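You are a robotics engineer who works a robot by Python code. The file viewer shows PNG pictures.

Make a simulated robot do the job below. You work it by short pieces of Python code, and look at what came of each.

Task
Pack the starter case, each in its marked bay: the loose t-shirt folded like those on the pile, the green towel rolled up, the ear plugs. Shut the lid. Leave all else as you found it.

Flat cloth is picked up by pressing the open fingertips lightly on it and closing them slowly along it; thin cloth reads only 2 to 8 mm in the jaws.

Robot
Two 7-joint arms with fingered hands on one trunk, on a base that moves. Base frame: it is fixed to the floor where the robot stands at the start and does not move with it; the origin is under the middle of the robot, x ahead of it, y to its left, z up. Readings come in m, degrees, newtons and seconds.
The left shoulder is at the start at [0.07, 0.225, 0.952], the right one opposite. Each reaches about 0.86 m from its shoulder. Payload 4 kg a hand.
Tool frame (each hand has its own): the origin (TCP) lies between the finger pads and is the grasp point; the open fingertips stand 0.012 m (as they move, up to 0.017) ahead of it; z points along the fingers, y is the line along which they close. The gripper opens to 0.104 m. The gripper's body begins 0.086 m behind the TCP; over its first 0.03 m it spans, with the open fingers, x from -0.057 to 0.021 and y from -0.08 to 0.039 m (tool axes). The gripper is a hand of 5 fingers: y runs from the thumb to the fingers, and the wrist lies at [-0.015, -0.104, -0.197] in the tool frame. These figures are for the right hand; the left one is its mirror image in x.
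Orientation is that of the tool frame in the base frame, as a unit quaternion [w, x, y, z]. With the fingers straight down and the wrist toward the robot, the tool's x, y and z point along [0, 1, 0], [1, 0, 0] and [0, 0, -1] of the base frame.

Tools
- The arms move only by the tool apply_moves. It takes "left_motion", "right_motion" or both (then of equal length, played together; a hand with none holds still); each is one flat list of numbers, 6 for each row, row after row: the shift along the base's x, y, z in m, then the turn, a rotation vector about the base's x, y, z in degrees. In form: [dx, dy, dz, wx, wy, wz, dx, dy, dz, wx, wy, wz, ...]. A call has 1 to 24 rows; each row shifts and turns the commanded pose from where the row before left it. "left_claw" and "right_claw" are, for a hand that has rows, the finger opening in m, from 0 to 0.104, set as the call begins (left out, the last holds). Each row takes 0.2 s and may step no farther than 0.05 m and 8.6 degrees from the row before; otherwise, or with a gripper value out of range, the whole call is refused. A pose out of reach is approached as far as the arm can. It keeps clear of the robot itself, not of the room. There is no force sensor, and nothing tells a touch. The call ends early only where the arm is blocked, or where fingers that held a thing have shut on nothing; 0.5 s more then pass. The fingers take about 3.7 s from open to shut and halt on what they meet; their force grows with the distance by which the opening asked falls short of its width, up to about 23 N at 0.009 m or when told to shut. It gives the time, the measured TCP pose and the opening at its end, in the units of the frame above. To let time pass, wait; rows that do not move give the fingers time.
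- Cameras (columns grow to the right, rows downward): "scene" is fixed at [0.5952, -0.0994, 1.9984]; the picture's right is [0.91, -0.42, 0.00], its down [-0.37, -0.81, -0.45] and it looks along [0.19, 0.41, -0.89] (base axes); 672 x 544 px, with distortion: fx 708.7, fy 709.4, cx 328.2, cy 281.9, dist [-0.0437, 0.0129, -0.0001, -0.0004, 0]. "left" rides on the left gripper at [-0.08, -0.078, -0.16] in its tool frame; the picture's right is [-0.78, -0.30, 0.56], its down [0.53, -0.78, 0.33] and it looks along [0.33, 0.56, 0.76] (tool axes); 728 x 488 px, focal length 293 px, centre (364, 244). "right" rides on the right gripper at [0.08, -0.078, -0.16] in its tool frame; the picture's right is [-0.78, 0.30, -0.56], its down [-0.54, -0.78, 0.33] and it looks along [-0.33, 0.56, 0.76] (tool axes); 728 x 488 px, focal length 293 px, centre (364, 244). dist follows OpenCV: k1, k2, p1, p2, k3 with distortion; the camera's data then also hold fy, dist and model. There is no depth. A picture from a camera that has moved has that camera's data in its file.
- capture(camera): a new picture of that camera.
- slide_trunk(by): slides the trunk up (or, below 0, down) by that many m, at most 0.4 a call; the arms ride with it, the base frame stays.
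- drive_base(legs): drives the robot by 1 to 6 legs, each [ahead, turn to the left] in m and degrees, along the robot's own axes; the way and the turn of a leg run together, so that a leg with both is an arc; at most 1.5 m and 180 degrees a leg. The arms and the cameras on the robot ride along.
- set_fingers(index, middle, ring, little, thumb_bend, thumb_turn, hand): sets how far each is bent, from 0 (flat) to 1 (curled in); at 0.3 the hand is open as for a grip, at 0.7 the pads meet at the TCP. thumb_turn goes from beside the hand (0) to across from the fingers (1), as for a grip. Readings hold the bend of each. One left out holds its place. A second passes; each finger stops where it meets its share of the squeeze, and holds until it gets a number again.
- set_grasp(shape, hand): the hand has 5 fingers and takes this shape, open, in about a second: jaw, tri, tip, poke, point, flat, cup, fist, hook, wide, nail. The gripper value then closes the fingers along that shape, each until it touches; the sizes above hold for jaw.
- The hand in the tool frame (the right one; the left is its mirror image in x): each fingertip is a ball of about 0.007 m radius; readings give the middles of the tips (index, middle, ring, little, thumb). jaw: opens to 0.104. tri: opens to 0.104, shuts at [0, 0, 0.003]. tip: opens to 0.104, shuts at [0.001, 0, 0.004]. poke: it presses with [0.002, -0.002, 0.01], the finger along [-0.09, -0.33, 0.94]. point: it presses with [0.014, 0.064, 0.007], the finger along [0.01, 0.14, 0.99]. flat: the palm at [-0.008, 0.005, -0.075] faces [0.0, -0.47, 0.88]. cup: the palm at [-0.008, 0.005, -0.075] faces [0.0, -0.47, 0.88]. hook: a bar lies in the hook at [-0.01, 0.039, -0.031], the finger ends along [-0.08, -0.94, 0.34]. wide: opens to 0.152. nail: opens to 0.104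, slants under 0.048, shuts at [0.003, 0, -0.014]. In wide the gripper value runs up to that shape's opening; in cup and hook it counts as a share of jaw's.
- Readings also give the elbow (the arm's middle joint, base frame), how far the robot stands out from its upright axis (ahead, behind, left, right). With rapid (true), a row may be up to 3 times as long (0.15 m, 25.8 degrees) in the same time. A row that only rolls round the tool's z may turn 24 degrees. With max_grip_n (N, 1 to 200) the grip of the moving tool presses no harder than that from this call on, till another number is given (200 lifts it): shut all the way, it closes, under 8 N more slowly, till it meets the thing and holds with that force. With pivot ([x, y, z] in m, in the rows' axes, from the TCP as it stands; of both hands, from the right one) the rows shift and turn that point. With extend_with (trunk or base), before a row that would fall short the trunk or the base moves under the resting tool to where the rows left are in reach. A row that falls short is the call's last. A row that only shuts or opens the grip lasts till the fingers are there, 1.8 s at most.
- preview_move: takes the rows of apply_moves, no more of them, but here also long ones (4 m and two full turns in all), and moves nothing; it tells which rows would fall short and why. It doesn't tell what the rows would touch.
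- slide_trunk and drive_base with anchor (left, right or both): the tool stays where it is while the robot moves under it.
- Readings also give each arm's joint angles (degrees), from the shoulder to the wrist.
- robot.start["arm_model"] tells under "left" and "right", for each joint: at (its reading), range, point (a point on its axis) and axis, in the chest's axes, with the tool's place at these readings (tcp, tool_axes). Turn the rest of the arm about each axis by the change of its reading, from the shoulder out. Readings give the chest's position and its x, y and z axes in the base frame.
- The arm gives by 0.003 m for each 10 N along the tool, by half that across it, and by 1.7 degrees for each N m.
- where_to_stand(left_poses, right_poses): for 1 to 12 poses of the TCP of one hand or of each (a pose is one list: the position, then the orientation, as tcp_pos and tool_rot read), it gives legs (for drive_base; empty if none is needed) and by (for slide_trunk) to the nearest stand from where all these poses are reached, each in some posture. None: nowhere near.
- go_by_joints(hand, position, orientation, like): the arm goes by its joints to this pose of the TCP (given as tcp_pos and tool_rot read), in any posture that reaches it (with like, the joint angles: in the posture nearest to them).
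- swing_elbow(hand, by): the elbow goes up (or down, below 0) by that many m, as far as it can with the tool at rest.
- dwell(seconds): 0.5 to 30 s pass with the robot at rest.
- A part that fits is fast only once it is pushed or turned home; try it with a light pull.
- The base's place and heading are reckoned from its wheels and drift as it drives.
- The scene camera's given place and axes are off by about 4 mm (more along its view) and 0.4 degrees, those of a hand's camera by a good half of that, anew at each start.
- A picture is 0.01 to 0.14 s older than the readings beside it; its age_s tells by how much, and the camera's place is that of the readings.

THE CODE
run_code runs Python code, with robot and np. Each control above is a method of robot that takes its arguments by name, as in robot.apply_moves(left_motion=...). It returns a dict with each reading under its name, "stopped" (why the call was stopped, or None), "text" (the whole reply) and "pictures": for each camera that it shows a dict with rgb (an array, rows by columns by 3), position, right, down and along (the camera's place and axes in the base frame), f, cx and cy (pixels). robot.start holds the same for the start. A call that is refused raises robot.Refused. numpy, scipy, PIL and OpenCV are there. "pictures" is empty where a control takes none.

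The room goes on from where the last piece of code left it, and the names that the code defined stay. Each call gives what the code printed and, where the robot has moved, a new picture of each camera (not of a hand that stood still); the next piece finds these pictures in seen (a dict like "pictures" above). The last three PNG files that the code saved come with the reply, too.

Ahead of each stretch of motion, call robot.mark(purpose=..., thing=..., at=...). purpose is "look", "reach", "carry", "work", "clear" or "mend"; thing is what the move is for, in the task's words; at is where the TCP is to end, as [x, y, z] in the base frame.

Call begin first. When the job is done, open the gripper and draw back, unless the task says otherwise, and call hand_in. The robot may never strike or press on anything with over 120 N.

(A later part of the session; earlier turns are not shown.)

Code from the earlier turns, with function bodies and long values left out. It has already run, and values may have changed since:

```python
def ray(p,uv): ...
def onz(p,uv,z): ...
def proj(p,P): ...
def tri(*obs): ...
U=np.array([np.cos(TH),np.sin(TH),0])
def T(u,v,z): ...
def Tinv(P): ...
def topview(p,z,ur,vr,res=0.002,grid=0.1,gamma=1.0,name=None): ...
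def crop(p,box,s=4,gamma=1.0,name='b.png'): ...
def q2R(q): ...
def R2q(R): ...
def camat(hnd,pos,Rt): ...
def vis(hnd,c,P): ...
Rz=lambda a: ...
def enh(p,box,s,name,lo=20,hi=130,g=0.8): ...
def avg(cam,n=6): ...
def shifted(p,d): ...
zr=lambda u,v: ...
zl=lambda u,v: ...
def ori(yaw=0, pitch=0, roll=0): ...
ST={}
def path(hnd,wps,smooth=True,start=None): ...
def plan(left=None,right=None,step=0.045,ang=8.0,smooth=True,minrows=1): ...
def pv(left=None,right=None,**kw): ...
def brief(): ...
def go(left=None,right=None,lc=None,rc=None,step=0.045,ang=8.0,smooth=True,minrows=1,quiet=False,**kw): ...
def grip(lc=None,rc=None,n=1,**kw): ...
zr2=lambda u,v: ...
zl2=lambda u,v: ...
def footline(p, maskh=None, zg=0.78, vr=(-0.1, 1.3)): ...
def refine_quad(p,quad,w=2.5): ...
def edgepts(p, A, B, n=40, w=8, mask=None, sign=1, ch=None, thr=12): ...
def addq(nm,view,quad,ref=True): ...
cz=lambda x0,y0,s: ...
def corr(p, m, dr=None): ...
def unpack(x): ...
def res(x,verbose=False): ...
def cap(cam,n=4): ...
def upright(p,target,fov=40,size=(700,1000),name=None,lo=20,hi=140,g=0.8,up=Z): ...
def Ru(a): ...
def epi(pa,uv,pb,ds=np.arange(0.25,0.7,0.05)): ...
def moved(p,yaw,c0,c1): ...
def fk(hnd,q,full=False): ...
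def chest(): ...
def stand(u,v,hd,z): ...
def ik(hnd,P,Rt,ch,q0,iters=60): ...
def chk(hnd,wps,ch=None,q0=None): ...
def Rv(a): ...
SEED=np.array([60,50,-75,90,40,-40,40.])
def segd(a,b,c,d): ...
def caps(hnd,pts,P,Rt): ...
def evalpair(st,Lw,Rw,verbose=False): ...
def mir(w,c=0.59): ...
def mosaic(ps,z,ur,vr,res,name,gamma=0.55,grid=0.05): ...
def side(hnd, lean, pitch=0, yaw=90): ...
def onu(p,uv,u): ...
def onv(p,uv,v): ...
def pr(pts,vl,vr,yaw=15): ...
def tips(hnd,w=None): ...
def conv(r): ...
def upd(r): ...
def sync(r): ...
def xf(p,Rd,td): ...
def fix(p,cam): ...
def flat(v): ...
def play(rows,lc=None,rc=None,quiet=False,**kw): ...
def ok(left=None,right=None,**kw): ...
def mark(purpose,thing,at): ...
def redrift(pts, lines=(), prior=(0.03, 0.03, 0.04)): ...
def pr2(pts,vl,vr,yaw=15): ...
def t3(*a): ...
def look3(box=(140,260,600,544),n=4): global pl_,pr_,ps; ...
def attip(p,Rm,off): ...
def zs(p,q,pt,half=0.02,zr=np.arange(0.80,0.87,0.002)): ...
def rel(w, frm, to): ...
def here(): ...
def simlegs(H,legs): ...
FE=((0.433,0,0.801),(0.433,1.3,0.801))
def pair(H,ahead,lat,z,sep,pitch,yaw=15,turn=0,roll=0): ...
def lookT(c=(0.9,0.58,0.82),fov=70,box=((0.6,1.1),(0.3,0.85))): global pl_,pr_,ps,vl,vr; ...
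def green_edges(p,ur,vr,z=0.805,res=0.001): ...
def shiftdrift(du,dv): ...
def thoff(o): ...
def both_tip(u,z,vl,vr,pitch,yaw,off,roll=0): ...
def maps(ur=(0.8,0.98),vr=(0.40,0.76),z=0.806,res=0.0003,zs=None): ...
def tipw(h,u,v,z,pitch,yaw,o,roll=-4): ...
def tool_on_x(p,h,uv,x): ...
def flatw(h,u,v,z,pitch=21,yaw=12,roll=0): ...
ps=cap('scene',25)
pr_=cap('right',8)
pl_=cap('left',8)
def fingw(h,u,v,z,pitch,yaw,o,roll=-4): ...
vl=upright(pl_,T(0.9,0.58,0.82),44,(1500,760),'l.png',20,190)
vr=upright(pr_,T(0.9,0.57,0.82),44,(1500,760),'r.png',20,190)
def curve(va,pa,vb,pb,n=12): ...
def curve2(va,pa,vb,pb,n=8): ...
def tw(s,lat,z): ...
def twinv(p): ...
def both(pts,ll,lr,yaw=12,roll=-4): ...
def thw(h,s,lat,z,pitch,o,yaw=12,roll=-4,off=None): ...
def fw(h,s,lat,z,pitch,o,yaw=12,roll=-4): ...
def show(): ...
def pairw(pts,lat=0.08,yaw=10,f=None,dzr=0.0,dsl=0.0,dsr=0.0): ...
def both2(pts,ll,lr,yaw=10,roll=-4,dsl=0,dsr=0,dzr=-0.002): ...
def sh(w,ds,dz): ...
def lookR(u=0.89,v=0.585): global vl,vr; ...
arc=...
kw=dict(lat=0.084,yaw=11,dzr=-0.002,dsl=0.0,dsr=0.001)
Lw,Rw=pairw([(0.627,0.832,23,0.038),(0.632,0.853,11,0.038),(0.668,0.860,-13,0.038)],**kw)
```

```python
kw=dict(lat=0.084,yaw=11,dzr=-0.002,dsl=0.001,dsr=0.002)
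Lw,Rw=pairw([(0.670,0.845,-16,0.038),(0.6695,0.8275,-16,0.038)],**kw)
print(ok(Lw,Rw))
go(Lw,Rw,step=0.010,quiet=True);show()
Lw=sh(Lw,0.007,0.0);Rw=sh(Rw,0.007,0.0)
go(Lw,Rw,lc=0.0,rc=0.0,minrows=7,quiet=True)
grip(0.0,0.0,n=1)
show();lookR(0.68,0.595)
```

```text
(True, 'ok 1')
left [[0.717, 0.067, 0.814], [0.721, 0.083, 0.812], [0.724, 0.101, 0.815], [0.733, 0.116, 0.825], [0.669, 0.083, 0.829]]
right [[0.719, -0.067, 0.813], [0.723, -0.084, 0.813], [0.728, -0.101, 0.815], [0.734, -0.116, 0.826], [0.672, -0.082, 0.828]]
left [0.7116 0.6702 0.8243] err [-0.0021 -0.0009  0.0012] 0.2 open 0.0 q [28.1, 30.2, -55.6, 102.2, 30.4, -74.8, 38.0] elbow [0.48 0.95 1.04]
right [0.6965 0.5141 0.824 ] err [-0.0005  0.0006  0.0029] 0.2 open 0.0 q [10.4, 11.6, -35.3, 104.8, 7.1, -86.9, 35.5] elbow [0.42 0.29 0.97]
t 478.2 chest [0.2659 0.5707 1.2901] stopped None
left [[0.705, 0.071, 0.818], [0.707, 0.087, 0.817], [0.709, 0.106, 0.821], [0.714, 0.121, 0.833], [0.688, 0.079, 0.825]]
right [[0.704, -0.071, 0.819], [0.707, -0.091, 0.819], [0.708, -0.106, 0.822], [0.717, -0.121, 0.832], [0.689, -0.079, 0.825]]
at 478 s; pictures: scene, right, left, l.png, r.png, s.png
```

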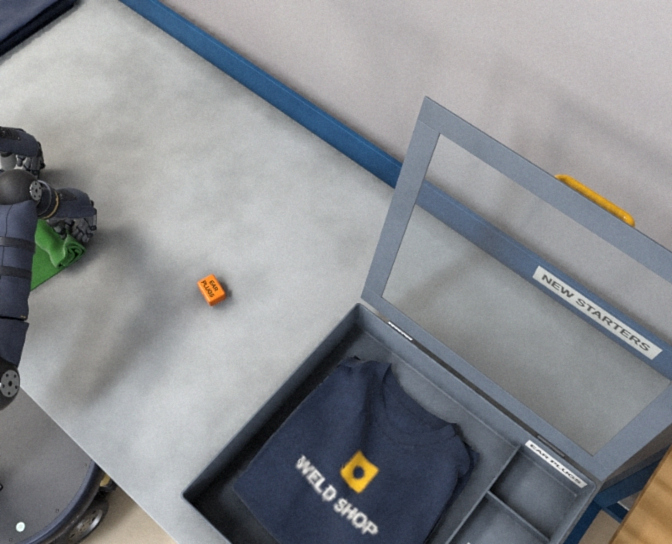

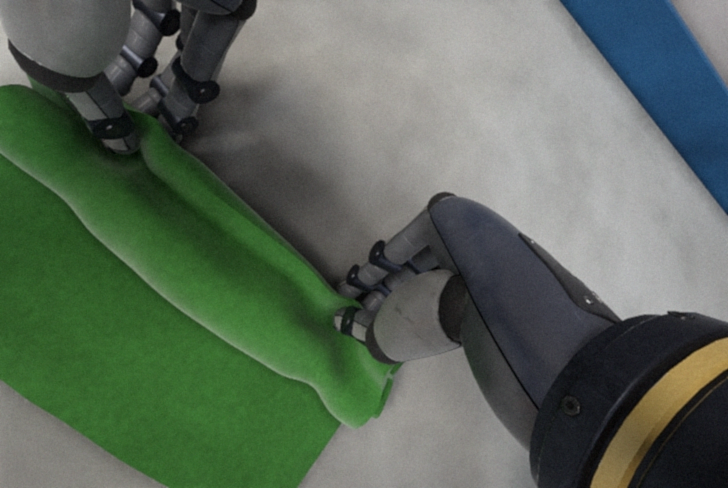

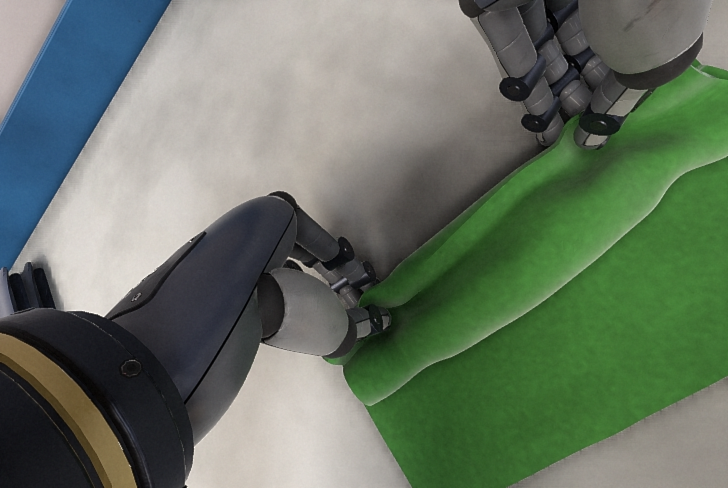

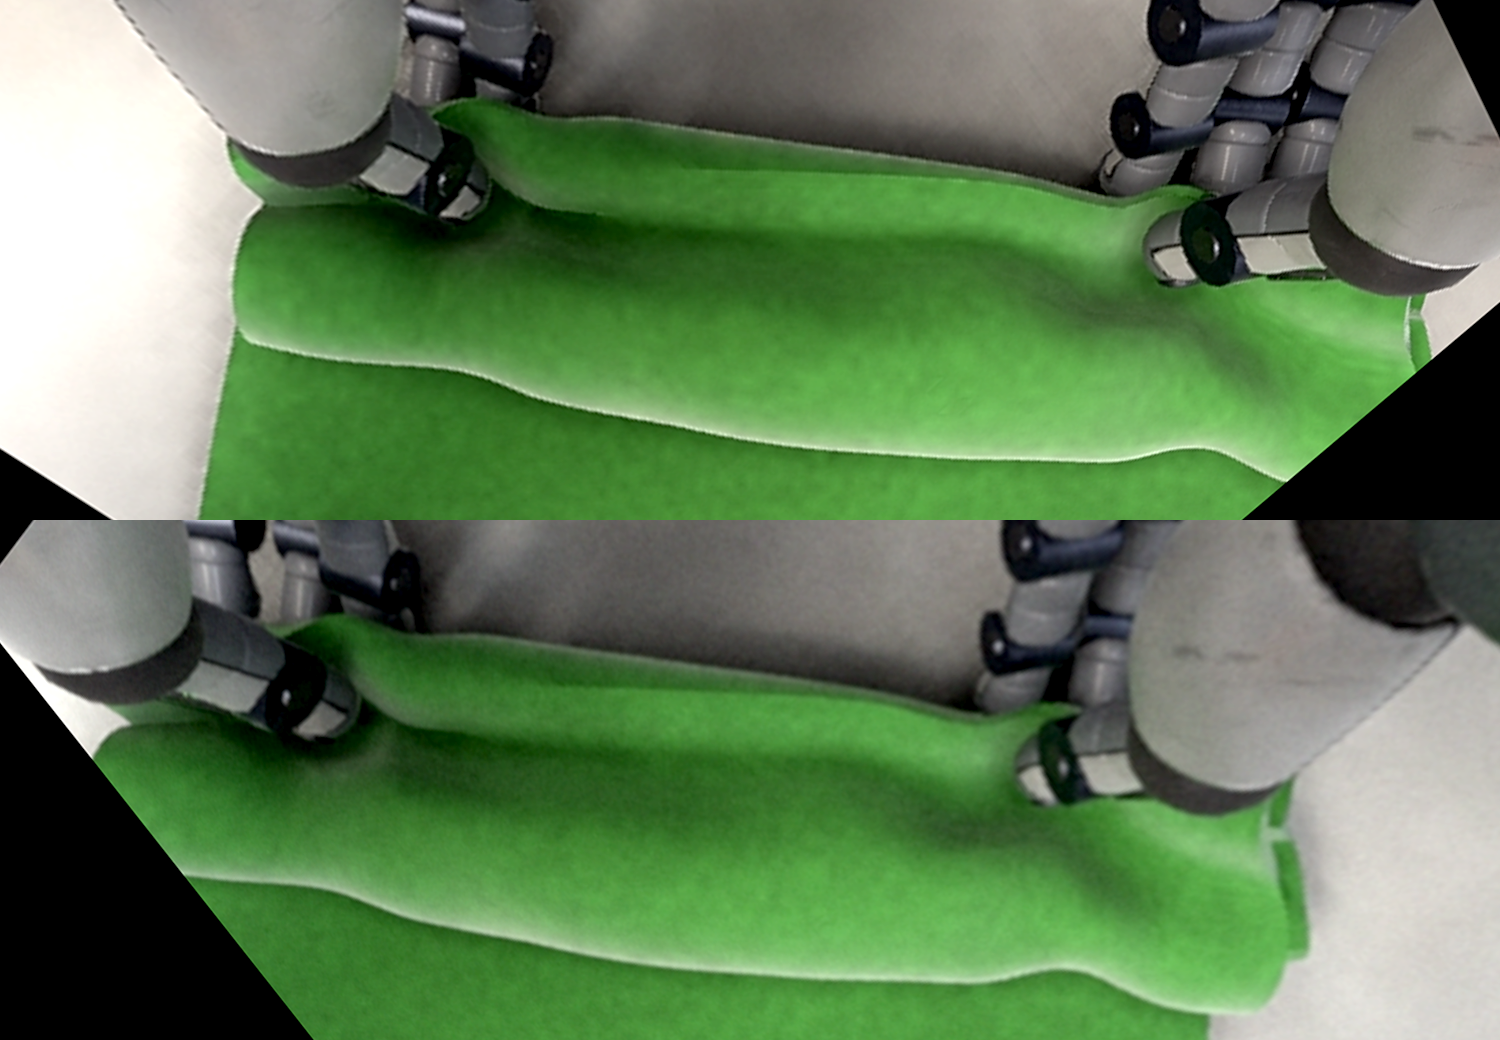

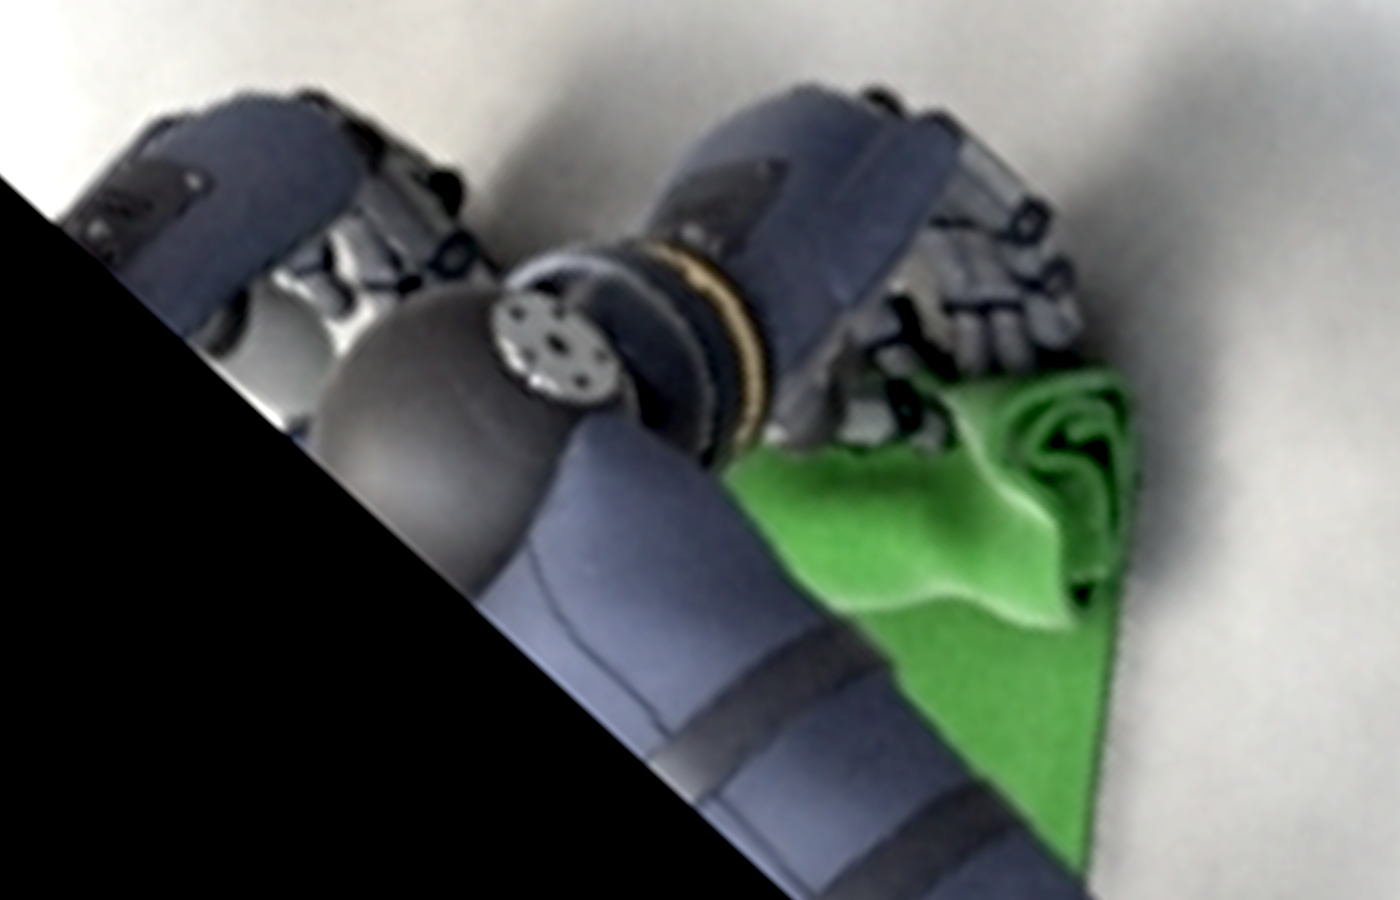

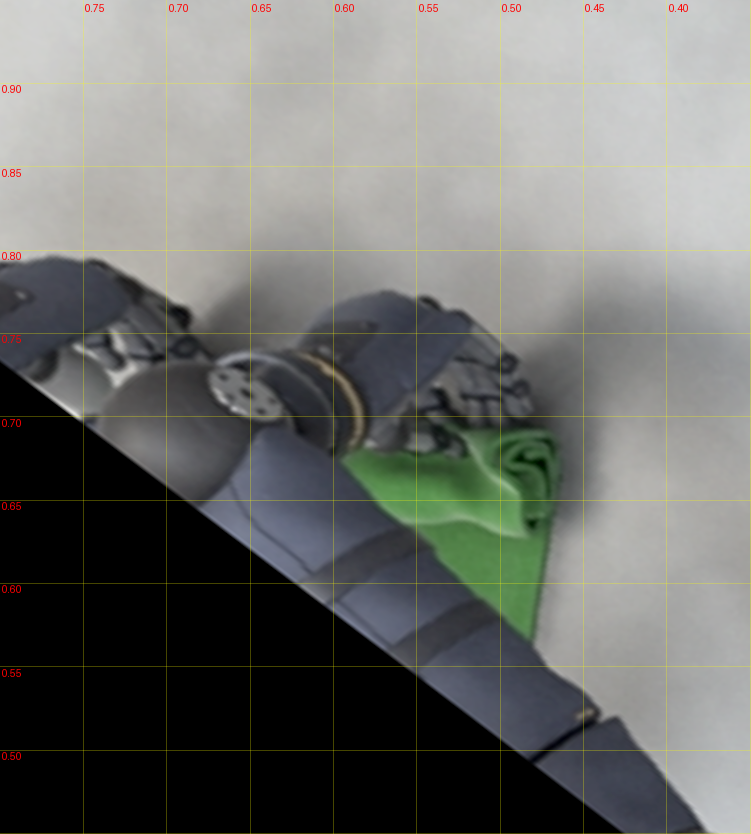

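```python
arc=[(0.699,0.838,-5),(0.689,0.853,11),(0.666,0.866,26),(0.642,0.868,39)]
Lw,Rw=both2(arc,0.0795,-0.0795,yaw=11,dsl=0.0,dsr=0.001)
mark('work','green towel',tw(0.595,0.08,0.831))
go(Lw,Rw,step=0.013)
show();lookR(0.64,0.598)
```

```text
left [0.6522 0.6776 0.8683] err [-0.0005 -0.0007  0.0003] 0.2 open 0.0 q [-22.8, 32.8, -33.6, 118.8, -61.9, -21.2, 81.0] elbow [0.24 0.96 1.02]
right [0.6364 0.5213 0.8681] err [0.0004 0.0012 0.0021] 0.2 open 0.0 q [-25.7, 17.3, -40.7, 116.5, -76.4, -37.8, 81.0] elbow [0.22 0.26 1.  ]
t 480.4 chest [0.2677 0.5708 1.2899] stopped None
left [[0.649, 0.071, 0.868], [0.653, 0.086, 0.867], [0.65, 0.105, 0.866], [0.646, 0.122, 0.876], [0.635, 0.08, 0.858]]
right [[0.651, -0.068, 0.869], [0.652, -0.084, 0.865], [0.65, -0.105, 0.866], [0.648, -0.122, 0.876], [0.638, -0.075, 0.86]]
at 480 s; pictures: scene, right, left, l.png, r.png, s.png
```

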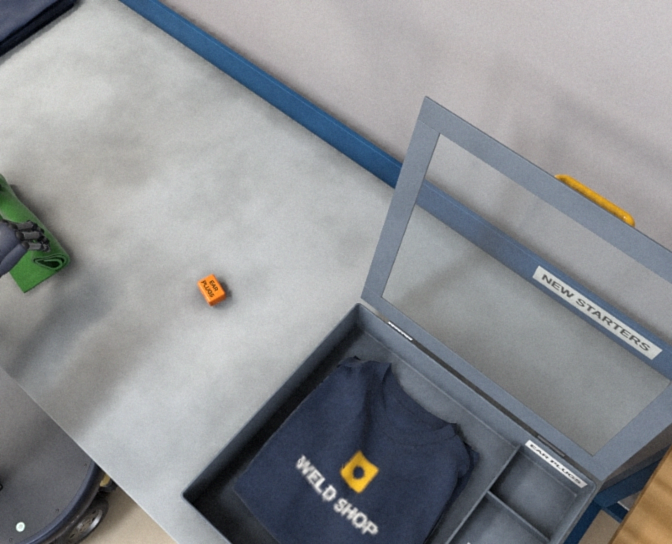

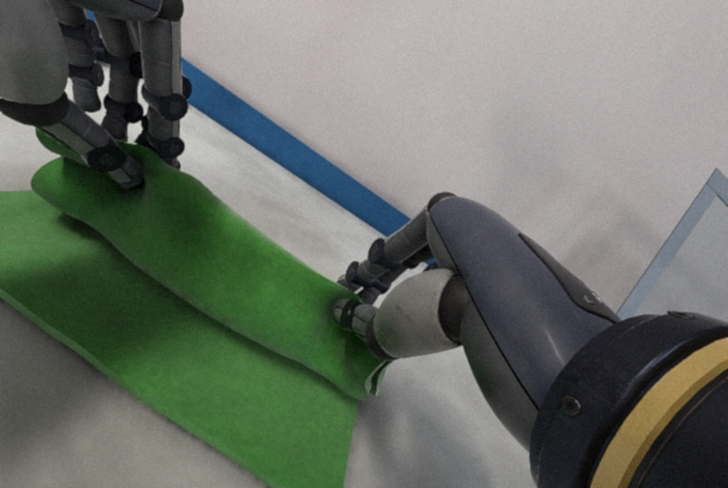

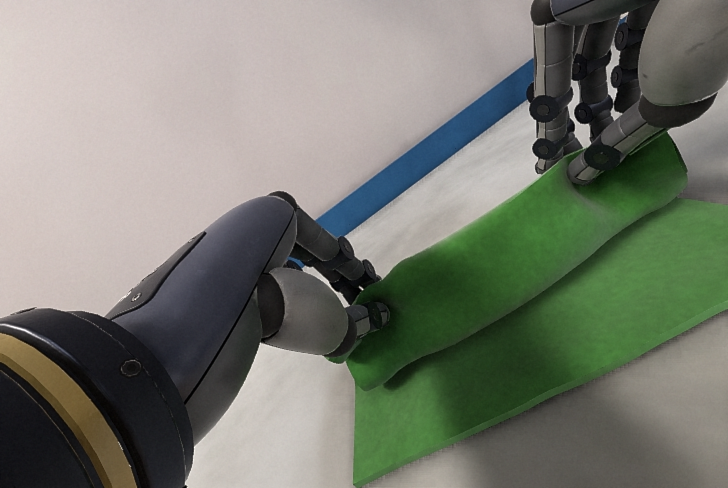

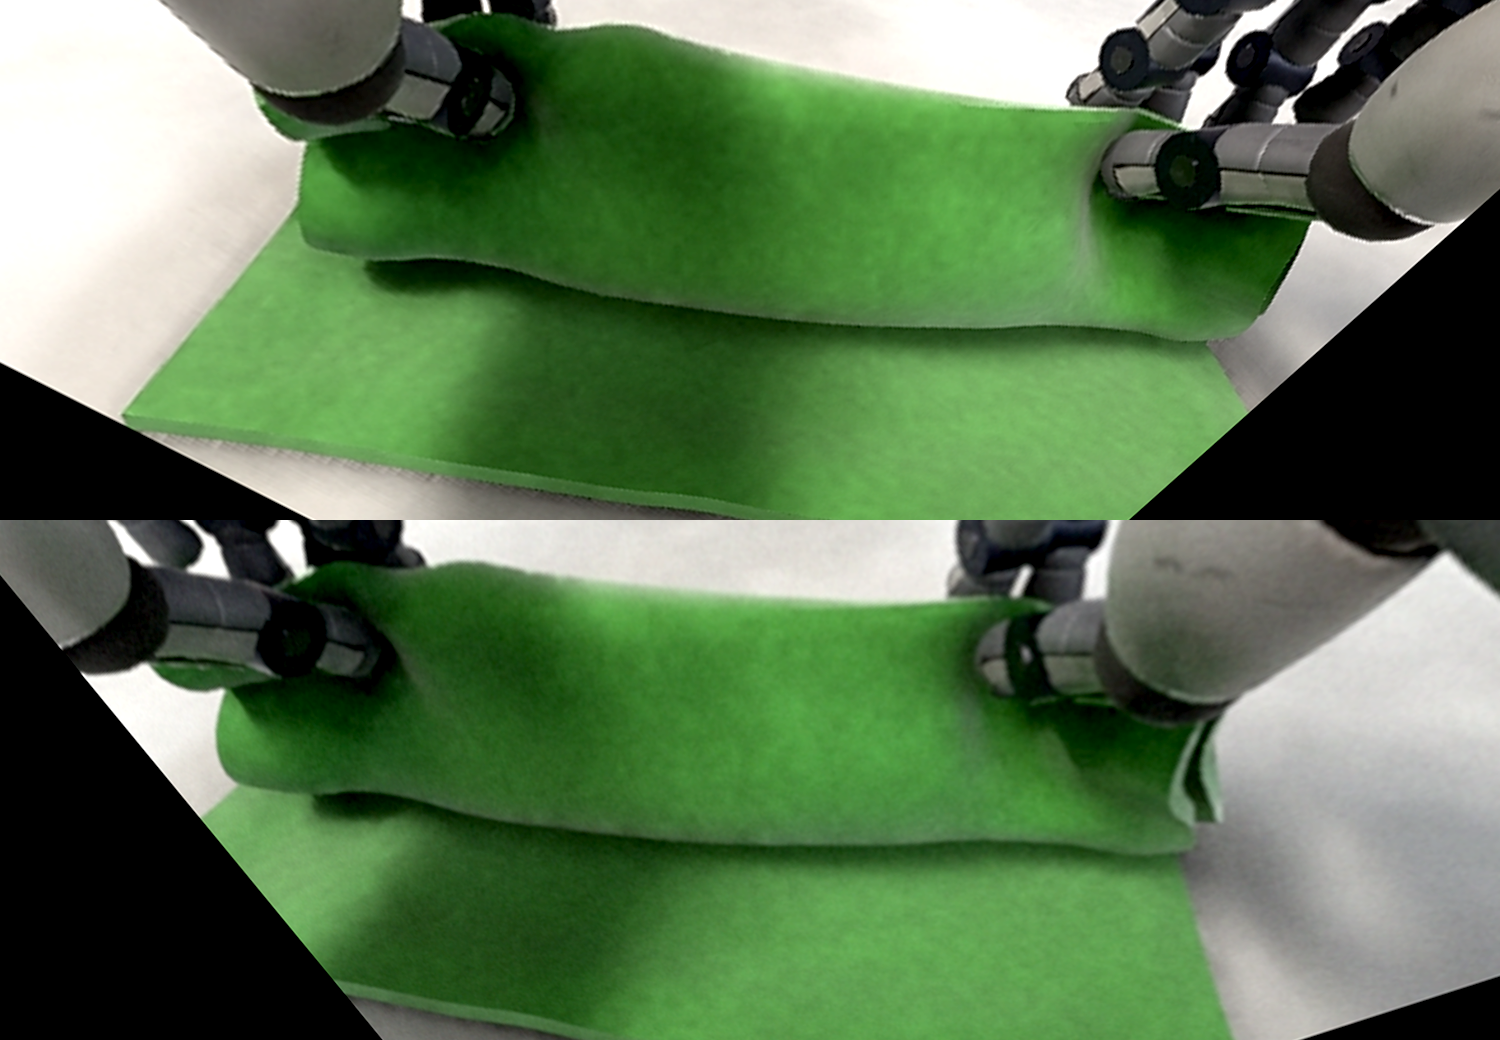

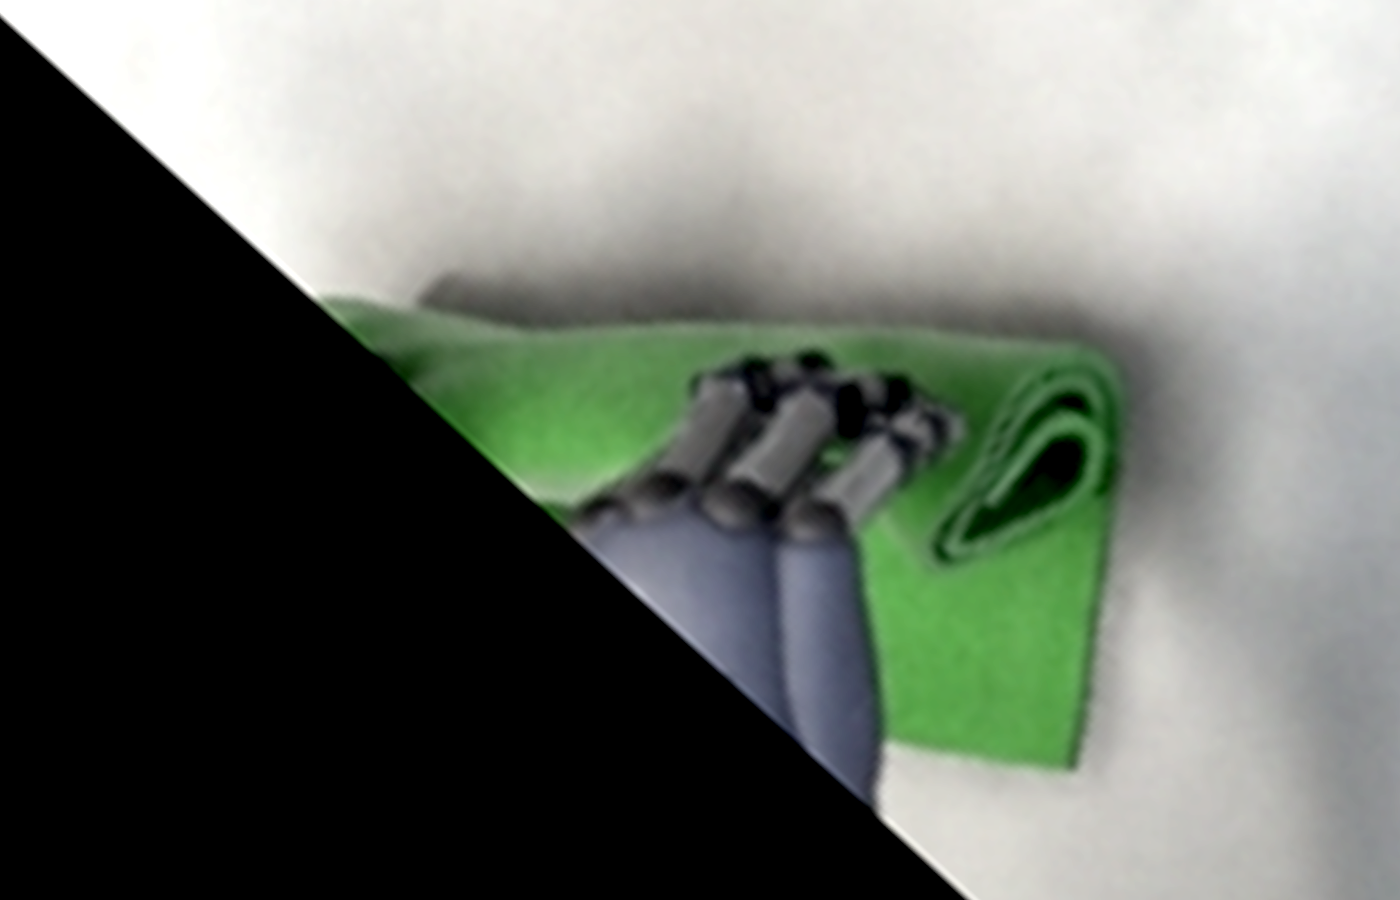

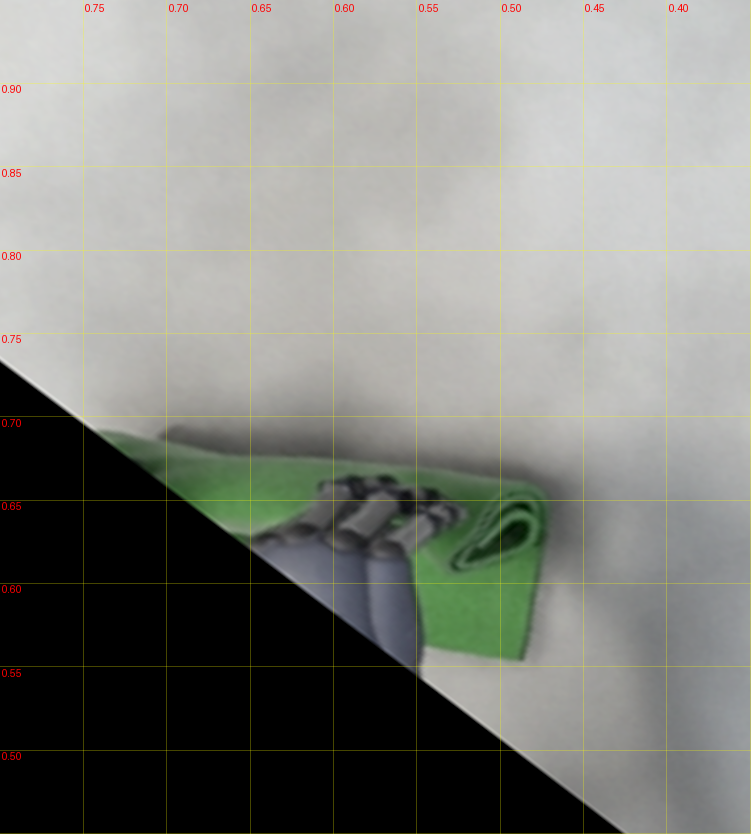

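```python
arc=[(0.622,0.856,47),(0.607,0.842,50),(0.599,0.8315,50)]
Lw,Rw=both2(arc,0.0795,-0.0795,yaw=11,dsl=0.001,dsr=0.0)
print(ok(Lw,Rw))
go(Lw,Rw,step=0.012,quiet=True);show()
kw=dict(lat=0.081,yaw=11,dzr=-0.001,dsl=-0.001,dsr=0.001)
Lw,Rw=pairw([(0.591,0.819,44,0.012),(0.588,0.819,37,0.024),(0.583,0.8195,30,0.036)],**kw)
print(ok(Lw,Rw))
mark('clear','green towel',tw(0.605,0.08,0.833))
go(Lw,Rw,lc=0.04,rc=0.04,minrows=7)
show();lookR(0.61,0.6)
```

```text
(True, 'ok 2')
left [[0.607, 0.07, 0.836], [0.61, 0.087, 0.833], [0.606, 0.105, 0.831], [0.6, 0.123, 0.84], [0.594, 0.078, 0.821]]
right [[0.606, -0.068, 0.835], [0.609, -0.084, 0.832], [0.608, -0.105, 0.832], [0.602, -0.122, 0.84], [0.594, -0.075, 0.824]]
(True, 'ok 3')
left [0.6118 0.6799 0.8358] err [-0.0012 -0.0005  0.001 ] 0.2 open 0.0393 q [-39.9, -5.7, -3.0, 119.8, -130.3, 24.6, 121.5] elbow [0.14 0.76 1.03]
right [0.5977 0.5274 0.8366] err [-0.      0.0007  0.0028] 0.2 open 0.0414 q [-31.5, 13.7, -38.5, 116.7, -68.5, -36.3, 71.5] elbow [0.19 0.28 1.01]
t 483.9 chest [0.2664 0.5707 1.2903] stopped None
left [[0.625, 0.065, 0.847], [0.629, 0.083, 0.846], [0.632, 0.099, 0.849], [0.63, 0.114, 0.858], [0.58, 0.081, 0.82]]
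right [[0.628, -0.065, 0.847], [0.632, -0.082, 0.847], [0.634, -0.099, 0.848], [0.634, -0.115, 0.859], [0.582, -0.08, 0.82]]
at 484 s; pictures: scene, right, left, l.png, r.png, s.png
```

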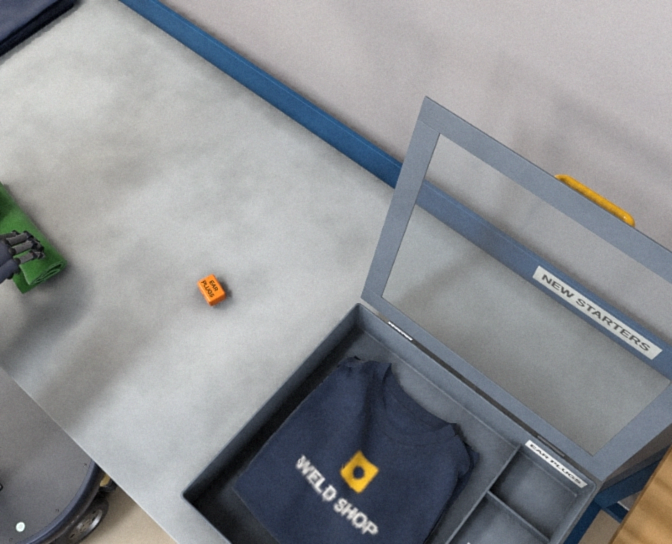

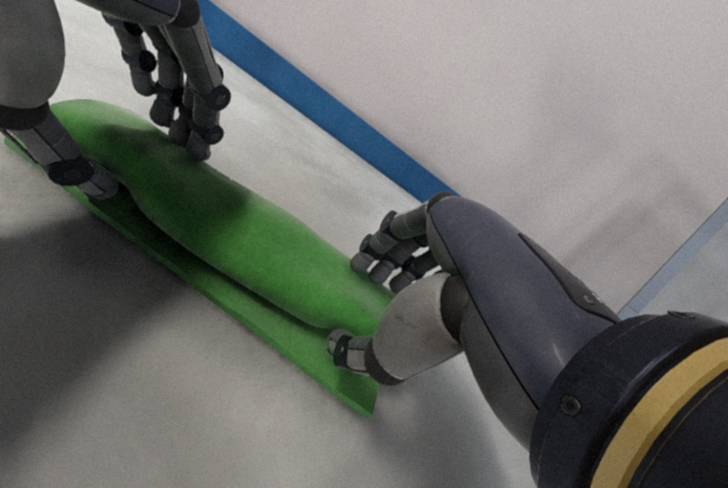

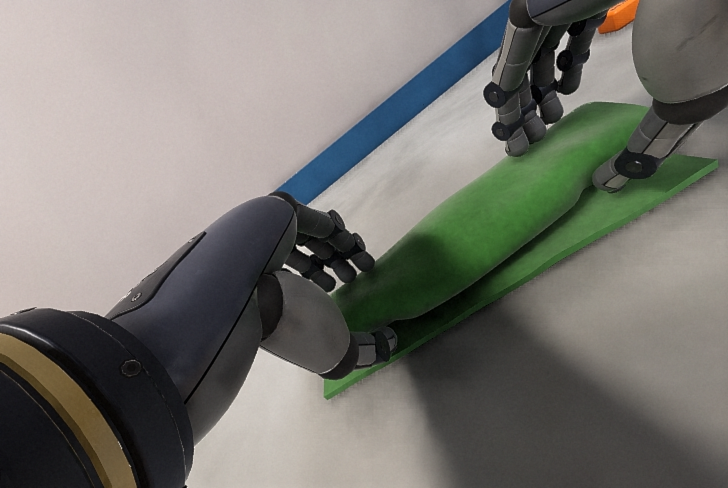

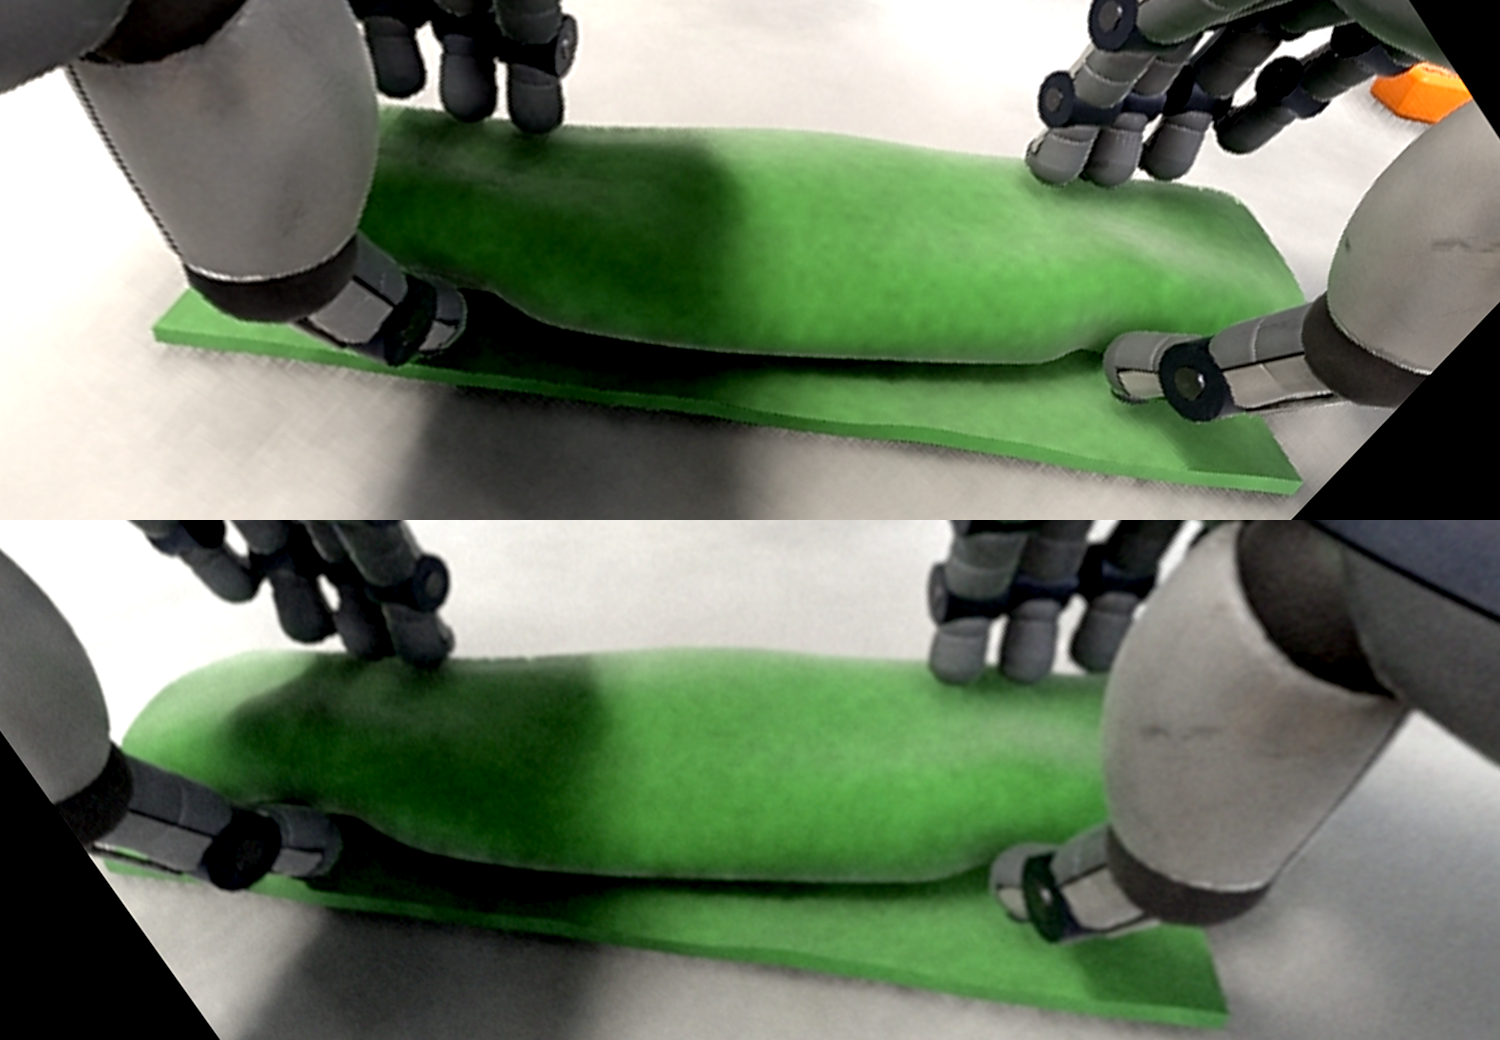

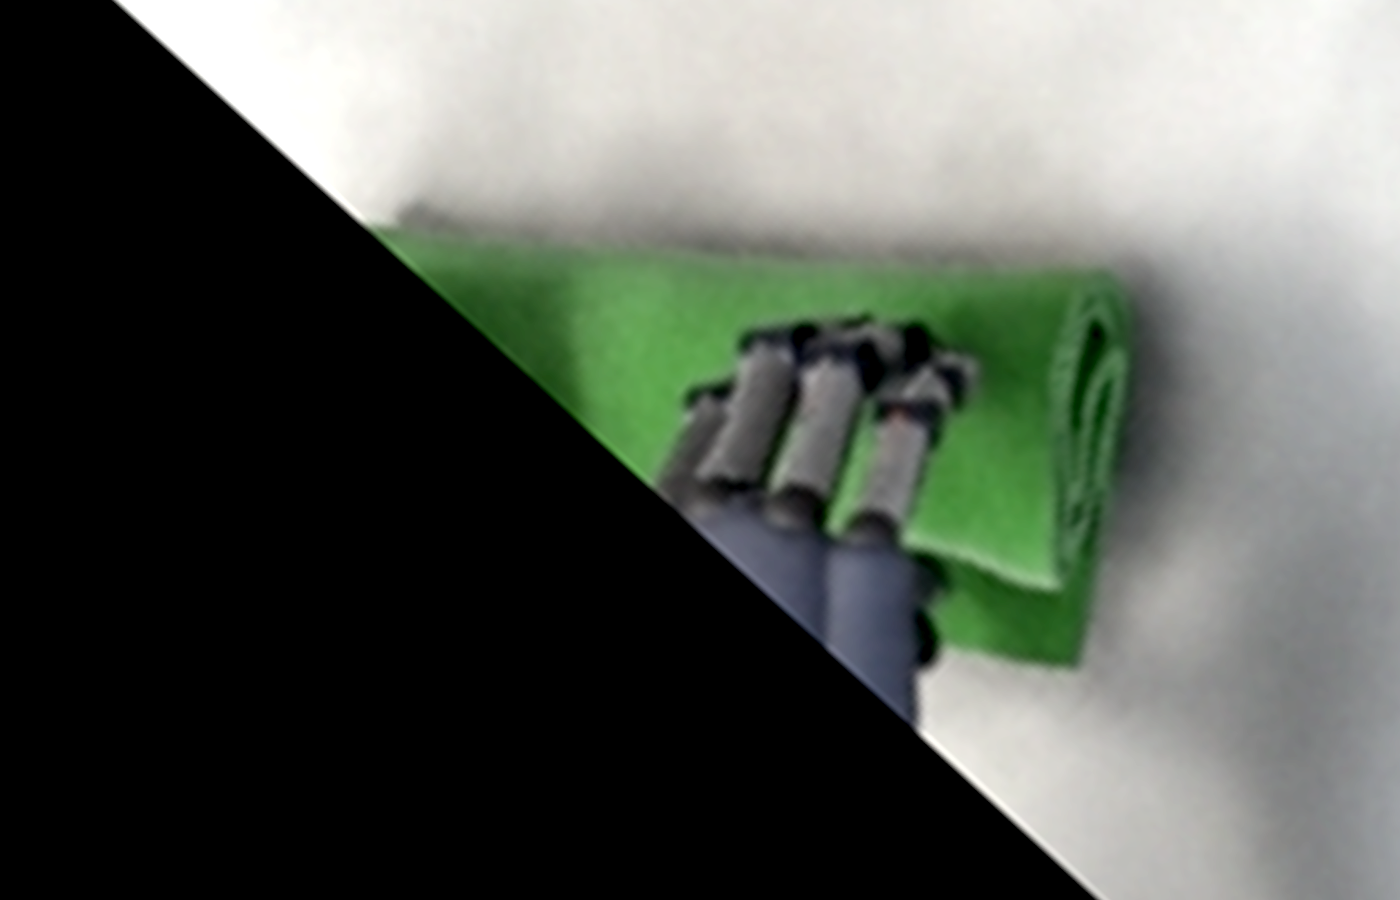

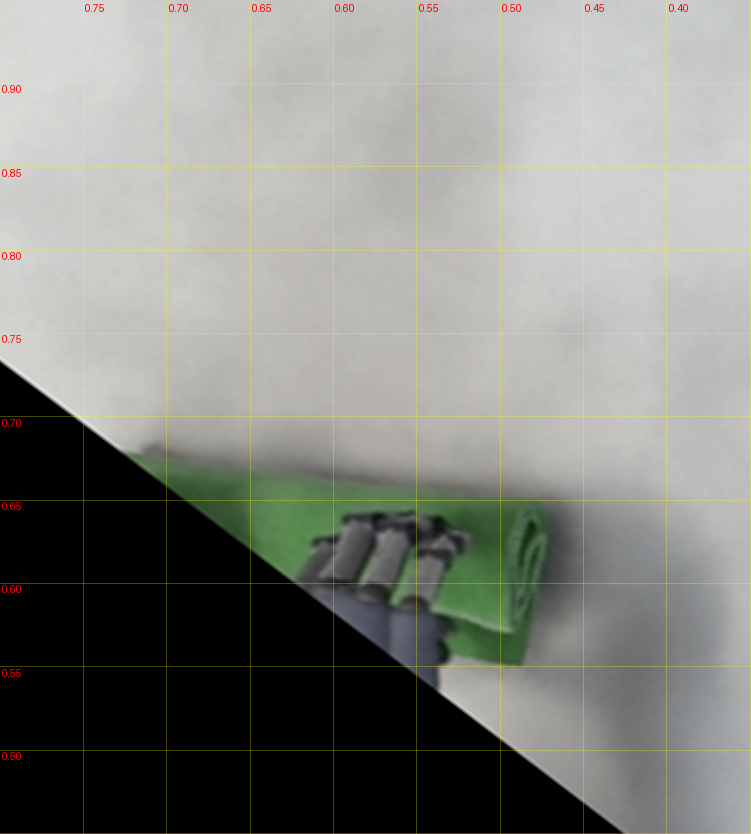

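```python
def rayS(p,px,ss):
    o,d=ray(p,px);o=twinv(Tinv(o));e=twinv(Tinv(ray(p,px)[0]+d));d=e-o
    return [(o+d*(s-o[0])/d[0]).round(3).tolist() for s in ss]
print(twinv(Tinv(pl_['position'])),twinv(Tinv(pr_['position'])))
for px in[(430,110),(600,126),(800,130),(1000,157),(1220,190)]: print(px,rayS(vl,px,(0.625,0.635,0.645)))
for px in[(240,650-520),(500,660-520),(720,648-520),(900,661-520)]: print(px,rayS(vr,px,(0.625,0.635,0.645)))
for px in[(600,338),(800,357),(1000,363)]: print(px,rayS(vl,px,(0.578,0.585,0.592)))
upright(ps,T(0.61,0.485,0.82),3.2,(1000,1000),'r.png',20,170,up=U);
```

```text
[0.4377 0.0365 0.9395] [ 0.445  -0.0365  0.9414]
(430, 110) [[0.625, 0.091, 0.841], [0.635, 0.094, 0.836], [0.645, 0.097, 0.831]]
(600, 126) [[0.625, 0.051, 0.842], [0.635, 0.052, 0.837], [0.645, 0.053, 0.832]]
(800, 130) [[0.625, 0.003, 0.847], [0.635, 0.001, 0.842], [0.645, -0.001, 0.837]]
(1000, 157) [[0.625, -0.049, 0.846], [0.635, -0.053, 0.841], [0.645, -0.058, 0.836]]
(1220, 190) [[0.625, -0.11, 0.844], [0.635, -0.118, 0.839], [0.645, -0.126, 0.834]]
(240, 130) [[0.625, 0.115, 0.84], [0.635, 0.124, 0.834], [0.645, 0.132, 0.828]]
(500, 140) [[0.625, 0.046, 0.841], [0.635, 0.051, 0.835], [0.645, 0.055, 0.83]]
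(720, 128) [[0.625, -0.009, 0.847], [0.635, -0.007, 0.842], [0.645, -0.006, 0.837]]
(900, 141) [[0.625, -0.052, 0.846], [0.635, -0.052, 0.841], [0.645, -0.053, 0.836]]
(600, 338) [[0.578, 0.045, 0.816], [0.585, 0.046, 0.81], [0.592, 0.046, 0.803]]
(800, 357) [[0.578, 0.001, 0.815], [0.585, -0.001, 0.809], [0.592, -0.003, 0.803]]
(1000, 363) [[0.578, -0.045, 0.819], [0.585, -0.049, 0.813], [0.592, -0.053, 0.807]]
at 484 s; pictures: r.png
```

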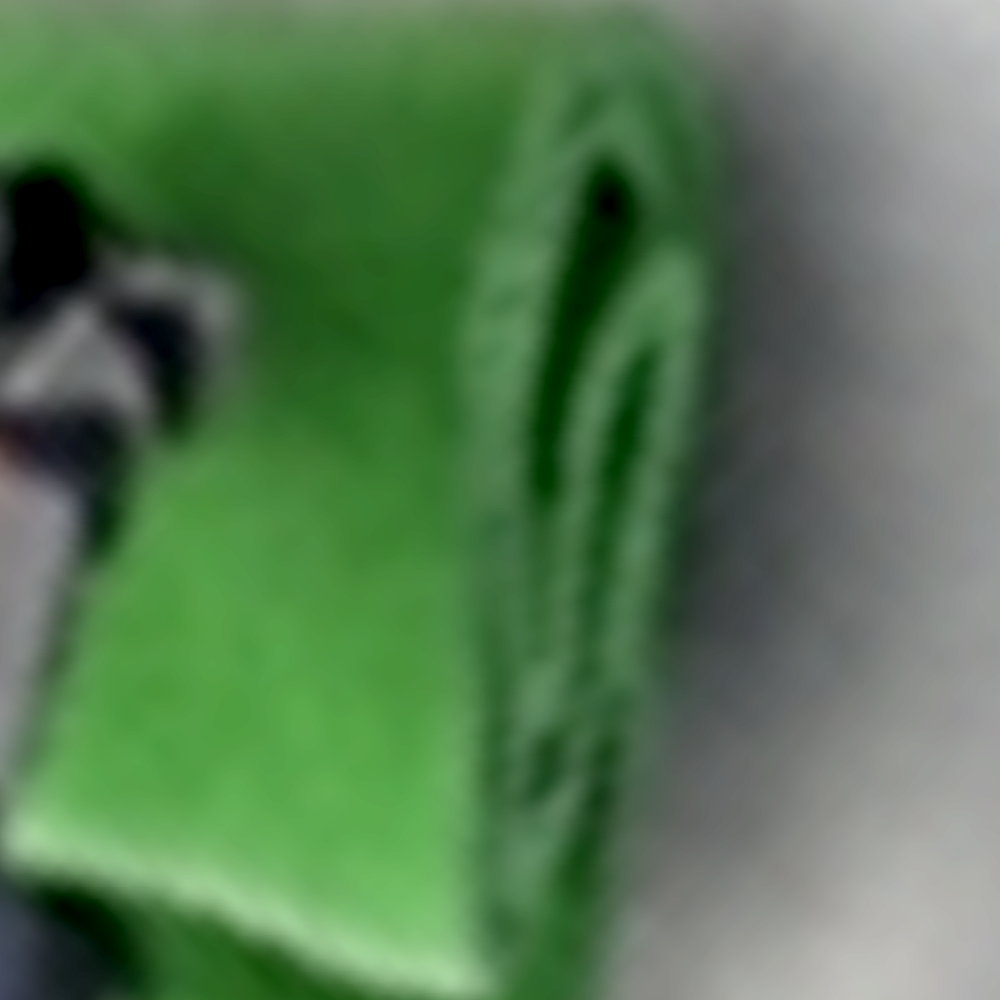

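```python
print(here(),FE)
```

```text
(np.float64(0.26639060506579904), np.float64(0.5706738164897913), np.float64(0.7944534129627208), np.float64(1.2902999999999998)) ((0.433, 0, 0.801), (0.433, 1.3, 0.801))
at 484 s; pictures: none, as the robot has not moved
```

```python
print(SEED)
def pp(c,z,dirn,pitch,sep=0.159,yaw=11,roll=-4):
    b=np.radians(dirn);l=np.array([-np.sin(b),np.cos(b)])*sep/2;c=np.array(c)
    return ((*(c+l),z),ori(dirn-yaw,pitch,roll)),((*(c-l),z),ori(dirn+yaw,pitch,-roll))
res=[]
for u in(0.14,0.22,0.28):
  for v in(-0.2,-0.1,0.0,0.1):
    for h in(-40,-55,-70):
      for z in(1.29,):
        st=(u,v,h,z)
        seq=[pair(st,0.42,0,1.02,0.159,20,11,0,-4),pp((0.62,-0.36),1.02,(h-90)/2,20),pp((0.657,-0.42),0.97,-90,20),pp((0.657,-0.46),0.85,-90,20)]
        r=evalpair(st,[s[0] for s in seq],[s[1] for s in seq]);res.append((st,r));print(st,r)
```

```text
[ 60.  50. -75.  90.  40. -40.  40.]
(0.14, -0.2, -40, 1.29) (np.float64(0.053), np.float64(0.011), np.float64(0.59))
(0.14, -0.2, -55, 1.29) (np.float64(0.14), np.float64(0.011), np.float64(0.595))
(0.14, -0.2, -70, 1.29) (np.float64(0.236), np.float64(0.011), np.float64(0.604))
(0.14, -0.1, -40, 1.29) (np.float64(0.011), np.float64(0.011), np.float64(0.635))
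(0.14, -0.1, -55, 1.29) (np.float64(0.031), np.float64(0.011), np.float64(0.598))
(0.14, -0.1, -70, 1.29) (np.float64(0.196), np.float64(0.011), np.float64(0.615))
(0.14, 0.0, -40, 1.29) (np.float64(0.045), np.float64(0.011), np.float64(0.641))
(0.14, 0.0, -55, 1.29) (np.float64(0.011), np.float64(0.011), np.float64(0.64))
(0.14, 0.0, -70, 1.29) (np.float64(0.223), np.float64(0.011), np.float64(0.635))
(0.14, 0.1, -40, 1.29) (np.float64(0.105), np.float64(0.006), np.float64(0.638))
(0.14, 0.1, -55, 1.29) (np.float64(0.057), np.float64(0.011), np.float64(0.638))
(0.14, 0.1, -70, 1.29) (np.float64(0.252), np.float64(0.011), np.float64(0.641))
(0.22, -0.2, -40, 1.29) (np.float64(0.017), np.float64(0.011), np.float64(0.53))
(0.22, -0.2, -55, 1.29) (np.float64(0.061), np.float64(0.011), np.float64(0.536))
(0.22, -0.2, -70, 1.29) (np.float64(0.119), np.float64(0.011), np.float64(0.564))
(0.22, -0.1, -40, 1.29) (np.float64(0.011), np.float64(0.011), np.float64(0.581))
(0.22, -0.1, -55, 1.29) (np.float64(0.011), np.float64(0.011), np.float64(0.533))
(0.22, -0.1, -70, 1.29) (np.float64(0.052), np.float64(0.011), np.float64(0.569))
(0.22, 0.0, -40, 1.29) (np.float64(0.011), np.float64(0.011), np.float64(0.64))
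(0.22, 0.0, -55, 1.29) (np.float64(0.011), np.float64(0.011), np.float64(0.591))
(0.22, 0.0, -70, 1.29) (np.float64(0.011), np.float64(0.011), np.float64(0.588))
(0.22, 0.1, -40, 1.29) (np.float64(0.067), np.float64(0.011), np.float64(0.64))
(0.22, 0.1, -55, 1.29) (np.float64(0.018), np.float64(0.011), np.float64(0.641))
(0.22, 0.1, -70, 1.29) (np.float64(0.011), np.float64(0.011), np.float64(0.623))
(0.28, -0.2, -40, 1.29) (np.float64(0.011), np.float64(0.011), np.float64(0.489))
(0.28, -0.2, -55, 1.29) (np.float64(0.024), np.float64(0.011), np.float64(0.488))
(0.28, -0.2, -70, 1.29) (np.float64(0.043), np.float64(0.011), np.float64(0.517))
(0.28, -0.1, -40, 1.29) (np.float64(0.011), np.float64(0.011), np.float64(0.544))
(0.28, -0.1, -55, 1.29) (np.float64(0.011), np.float64(0.011), np.float64(0.496))
(0.28, -0.1, -70, 1.29) (np.float64(0.011), np.float64(0.011), np.float64(0.519))
(0.28, 0.0, -40, 1.29) (np.float64(0.011), np.float64(0.011), np.float64(0.61))
(0.28, 0.0, -55, 1.29) (np.float64(0.011), np.float64(0.011), np.float64(0.558))
(0.28, 0.0, -70, 1.29) (np.float64(0.011), np.float64(0.011), np.float64(0.54))
(0.28, 0.1, -40, 1.29) (np.float64(0.042), np.float64(0.011), np.float64(0.638))
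(0.28, 0.1, -55, 1.29) (np.float64(0.011), np.float64(0.011), np.float64(0.629))
(0.28, 0.1, -70, 1.29) (np.float64(0.011), np.float64(0.011), np.float64(0.58))
at 484 s; pictures: none, as the robot has not moved
```

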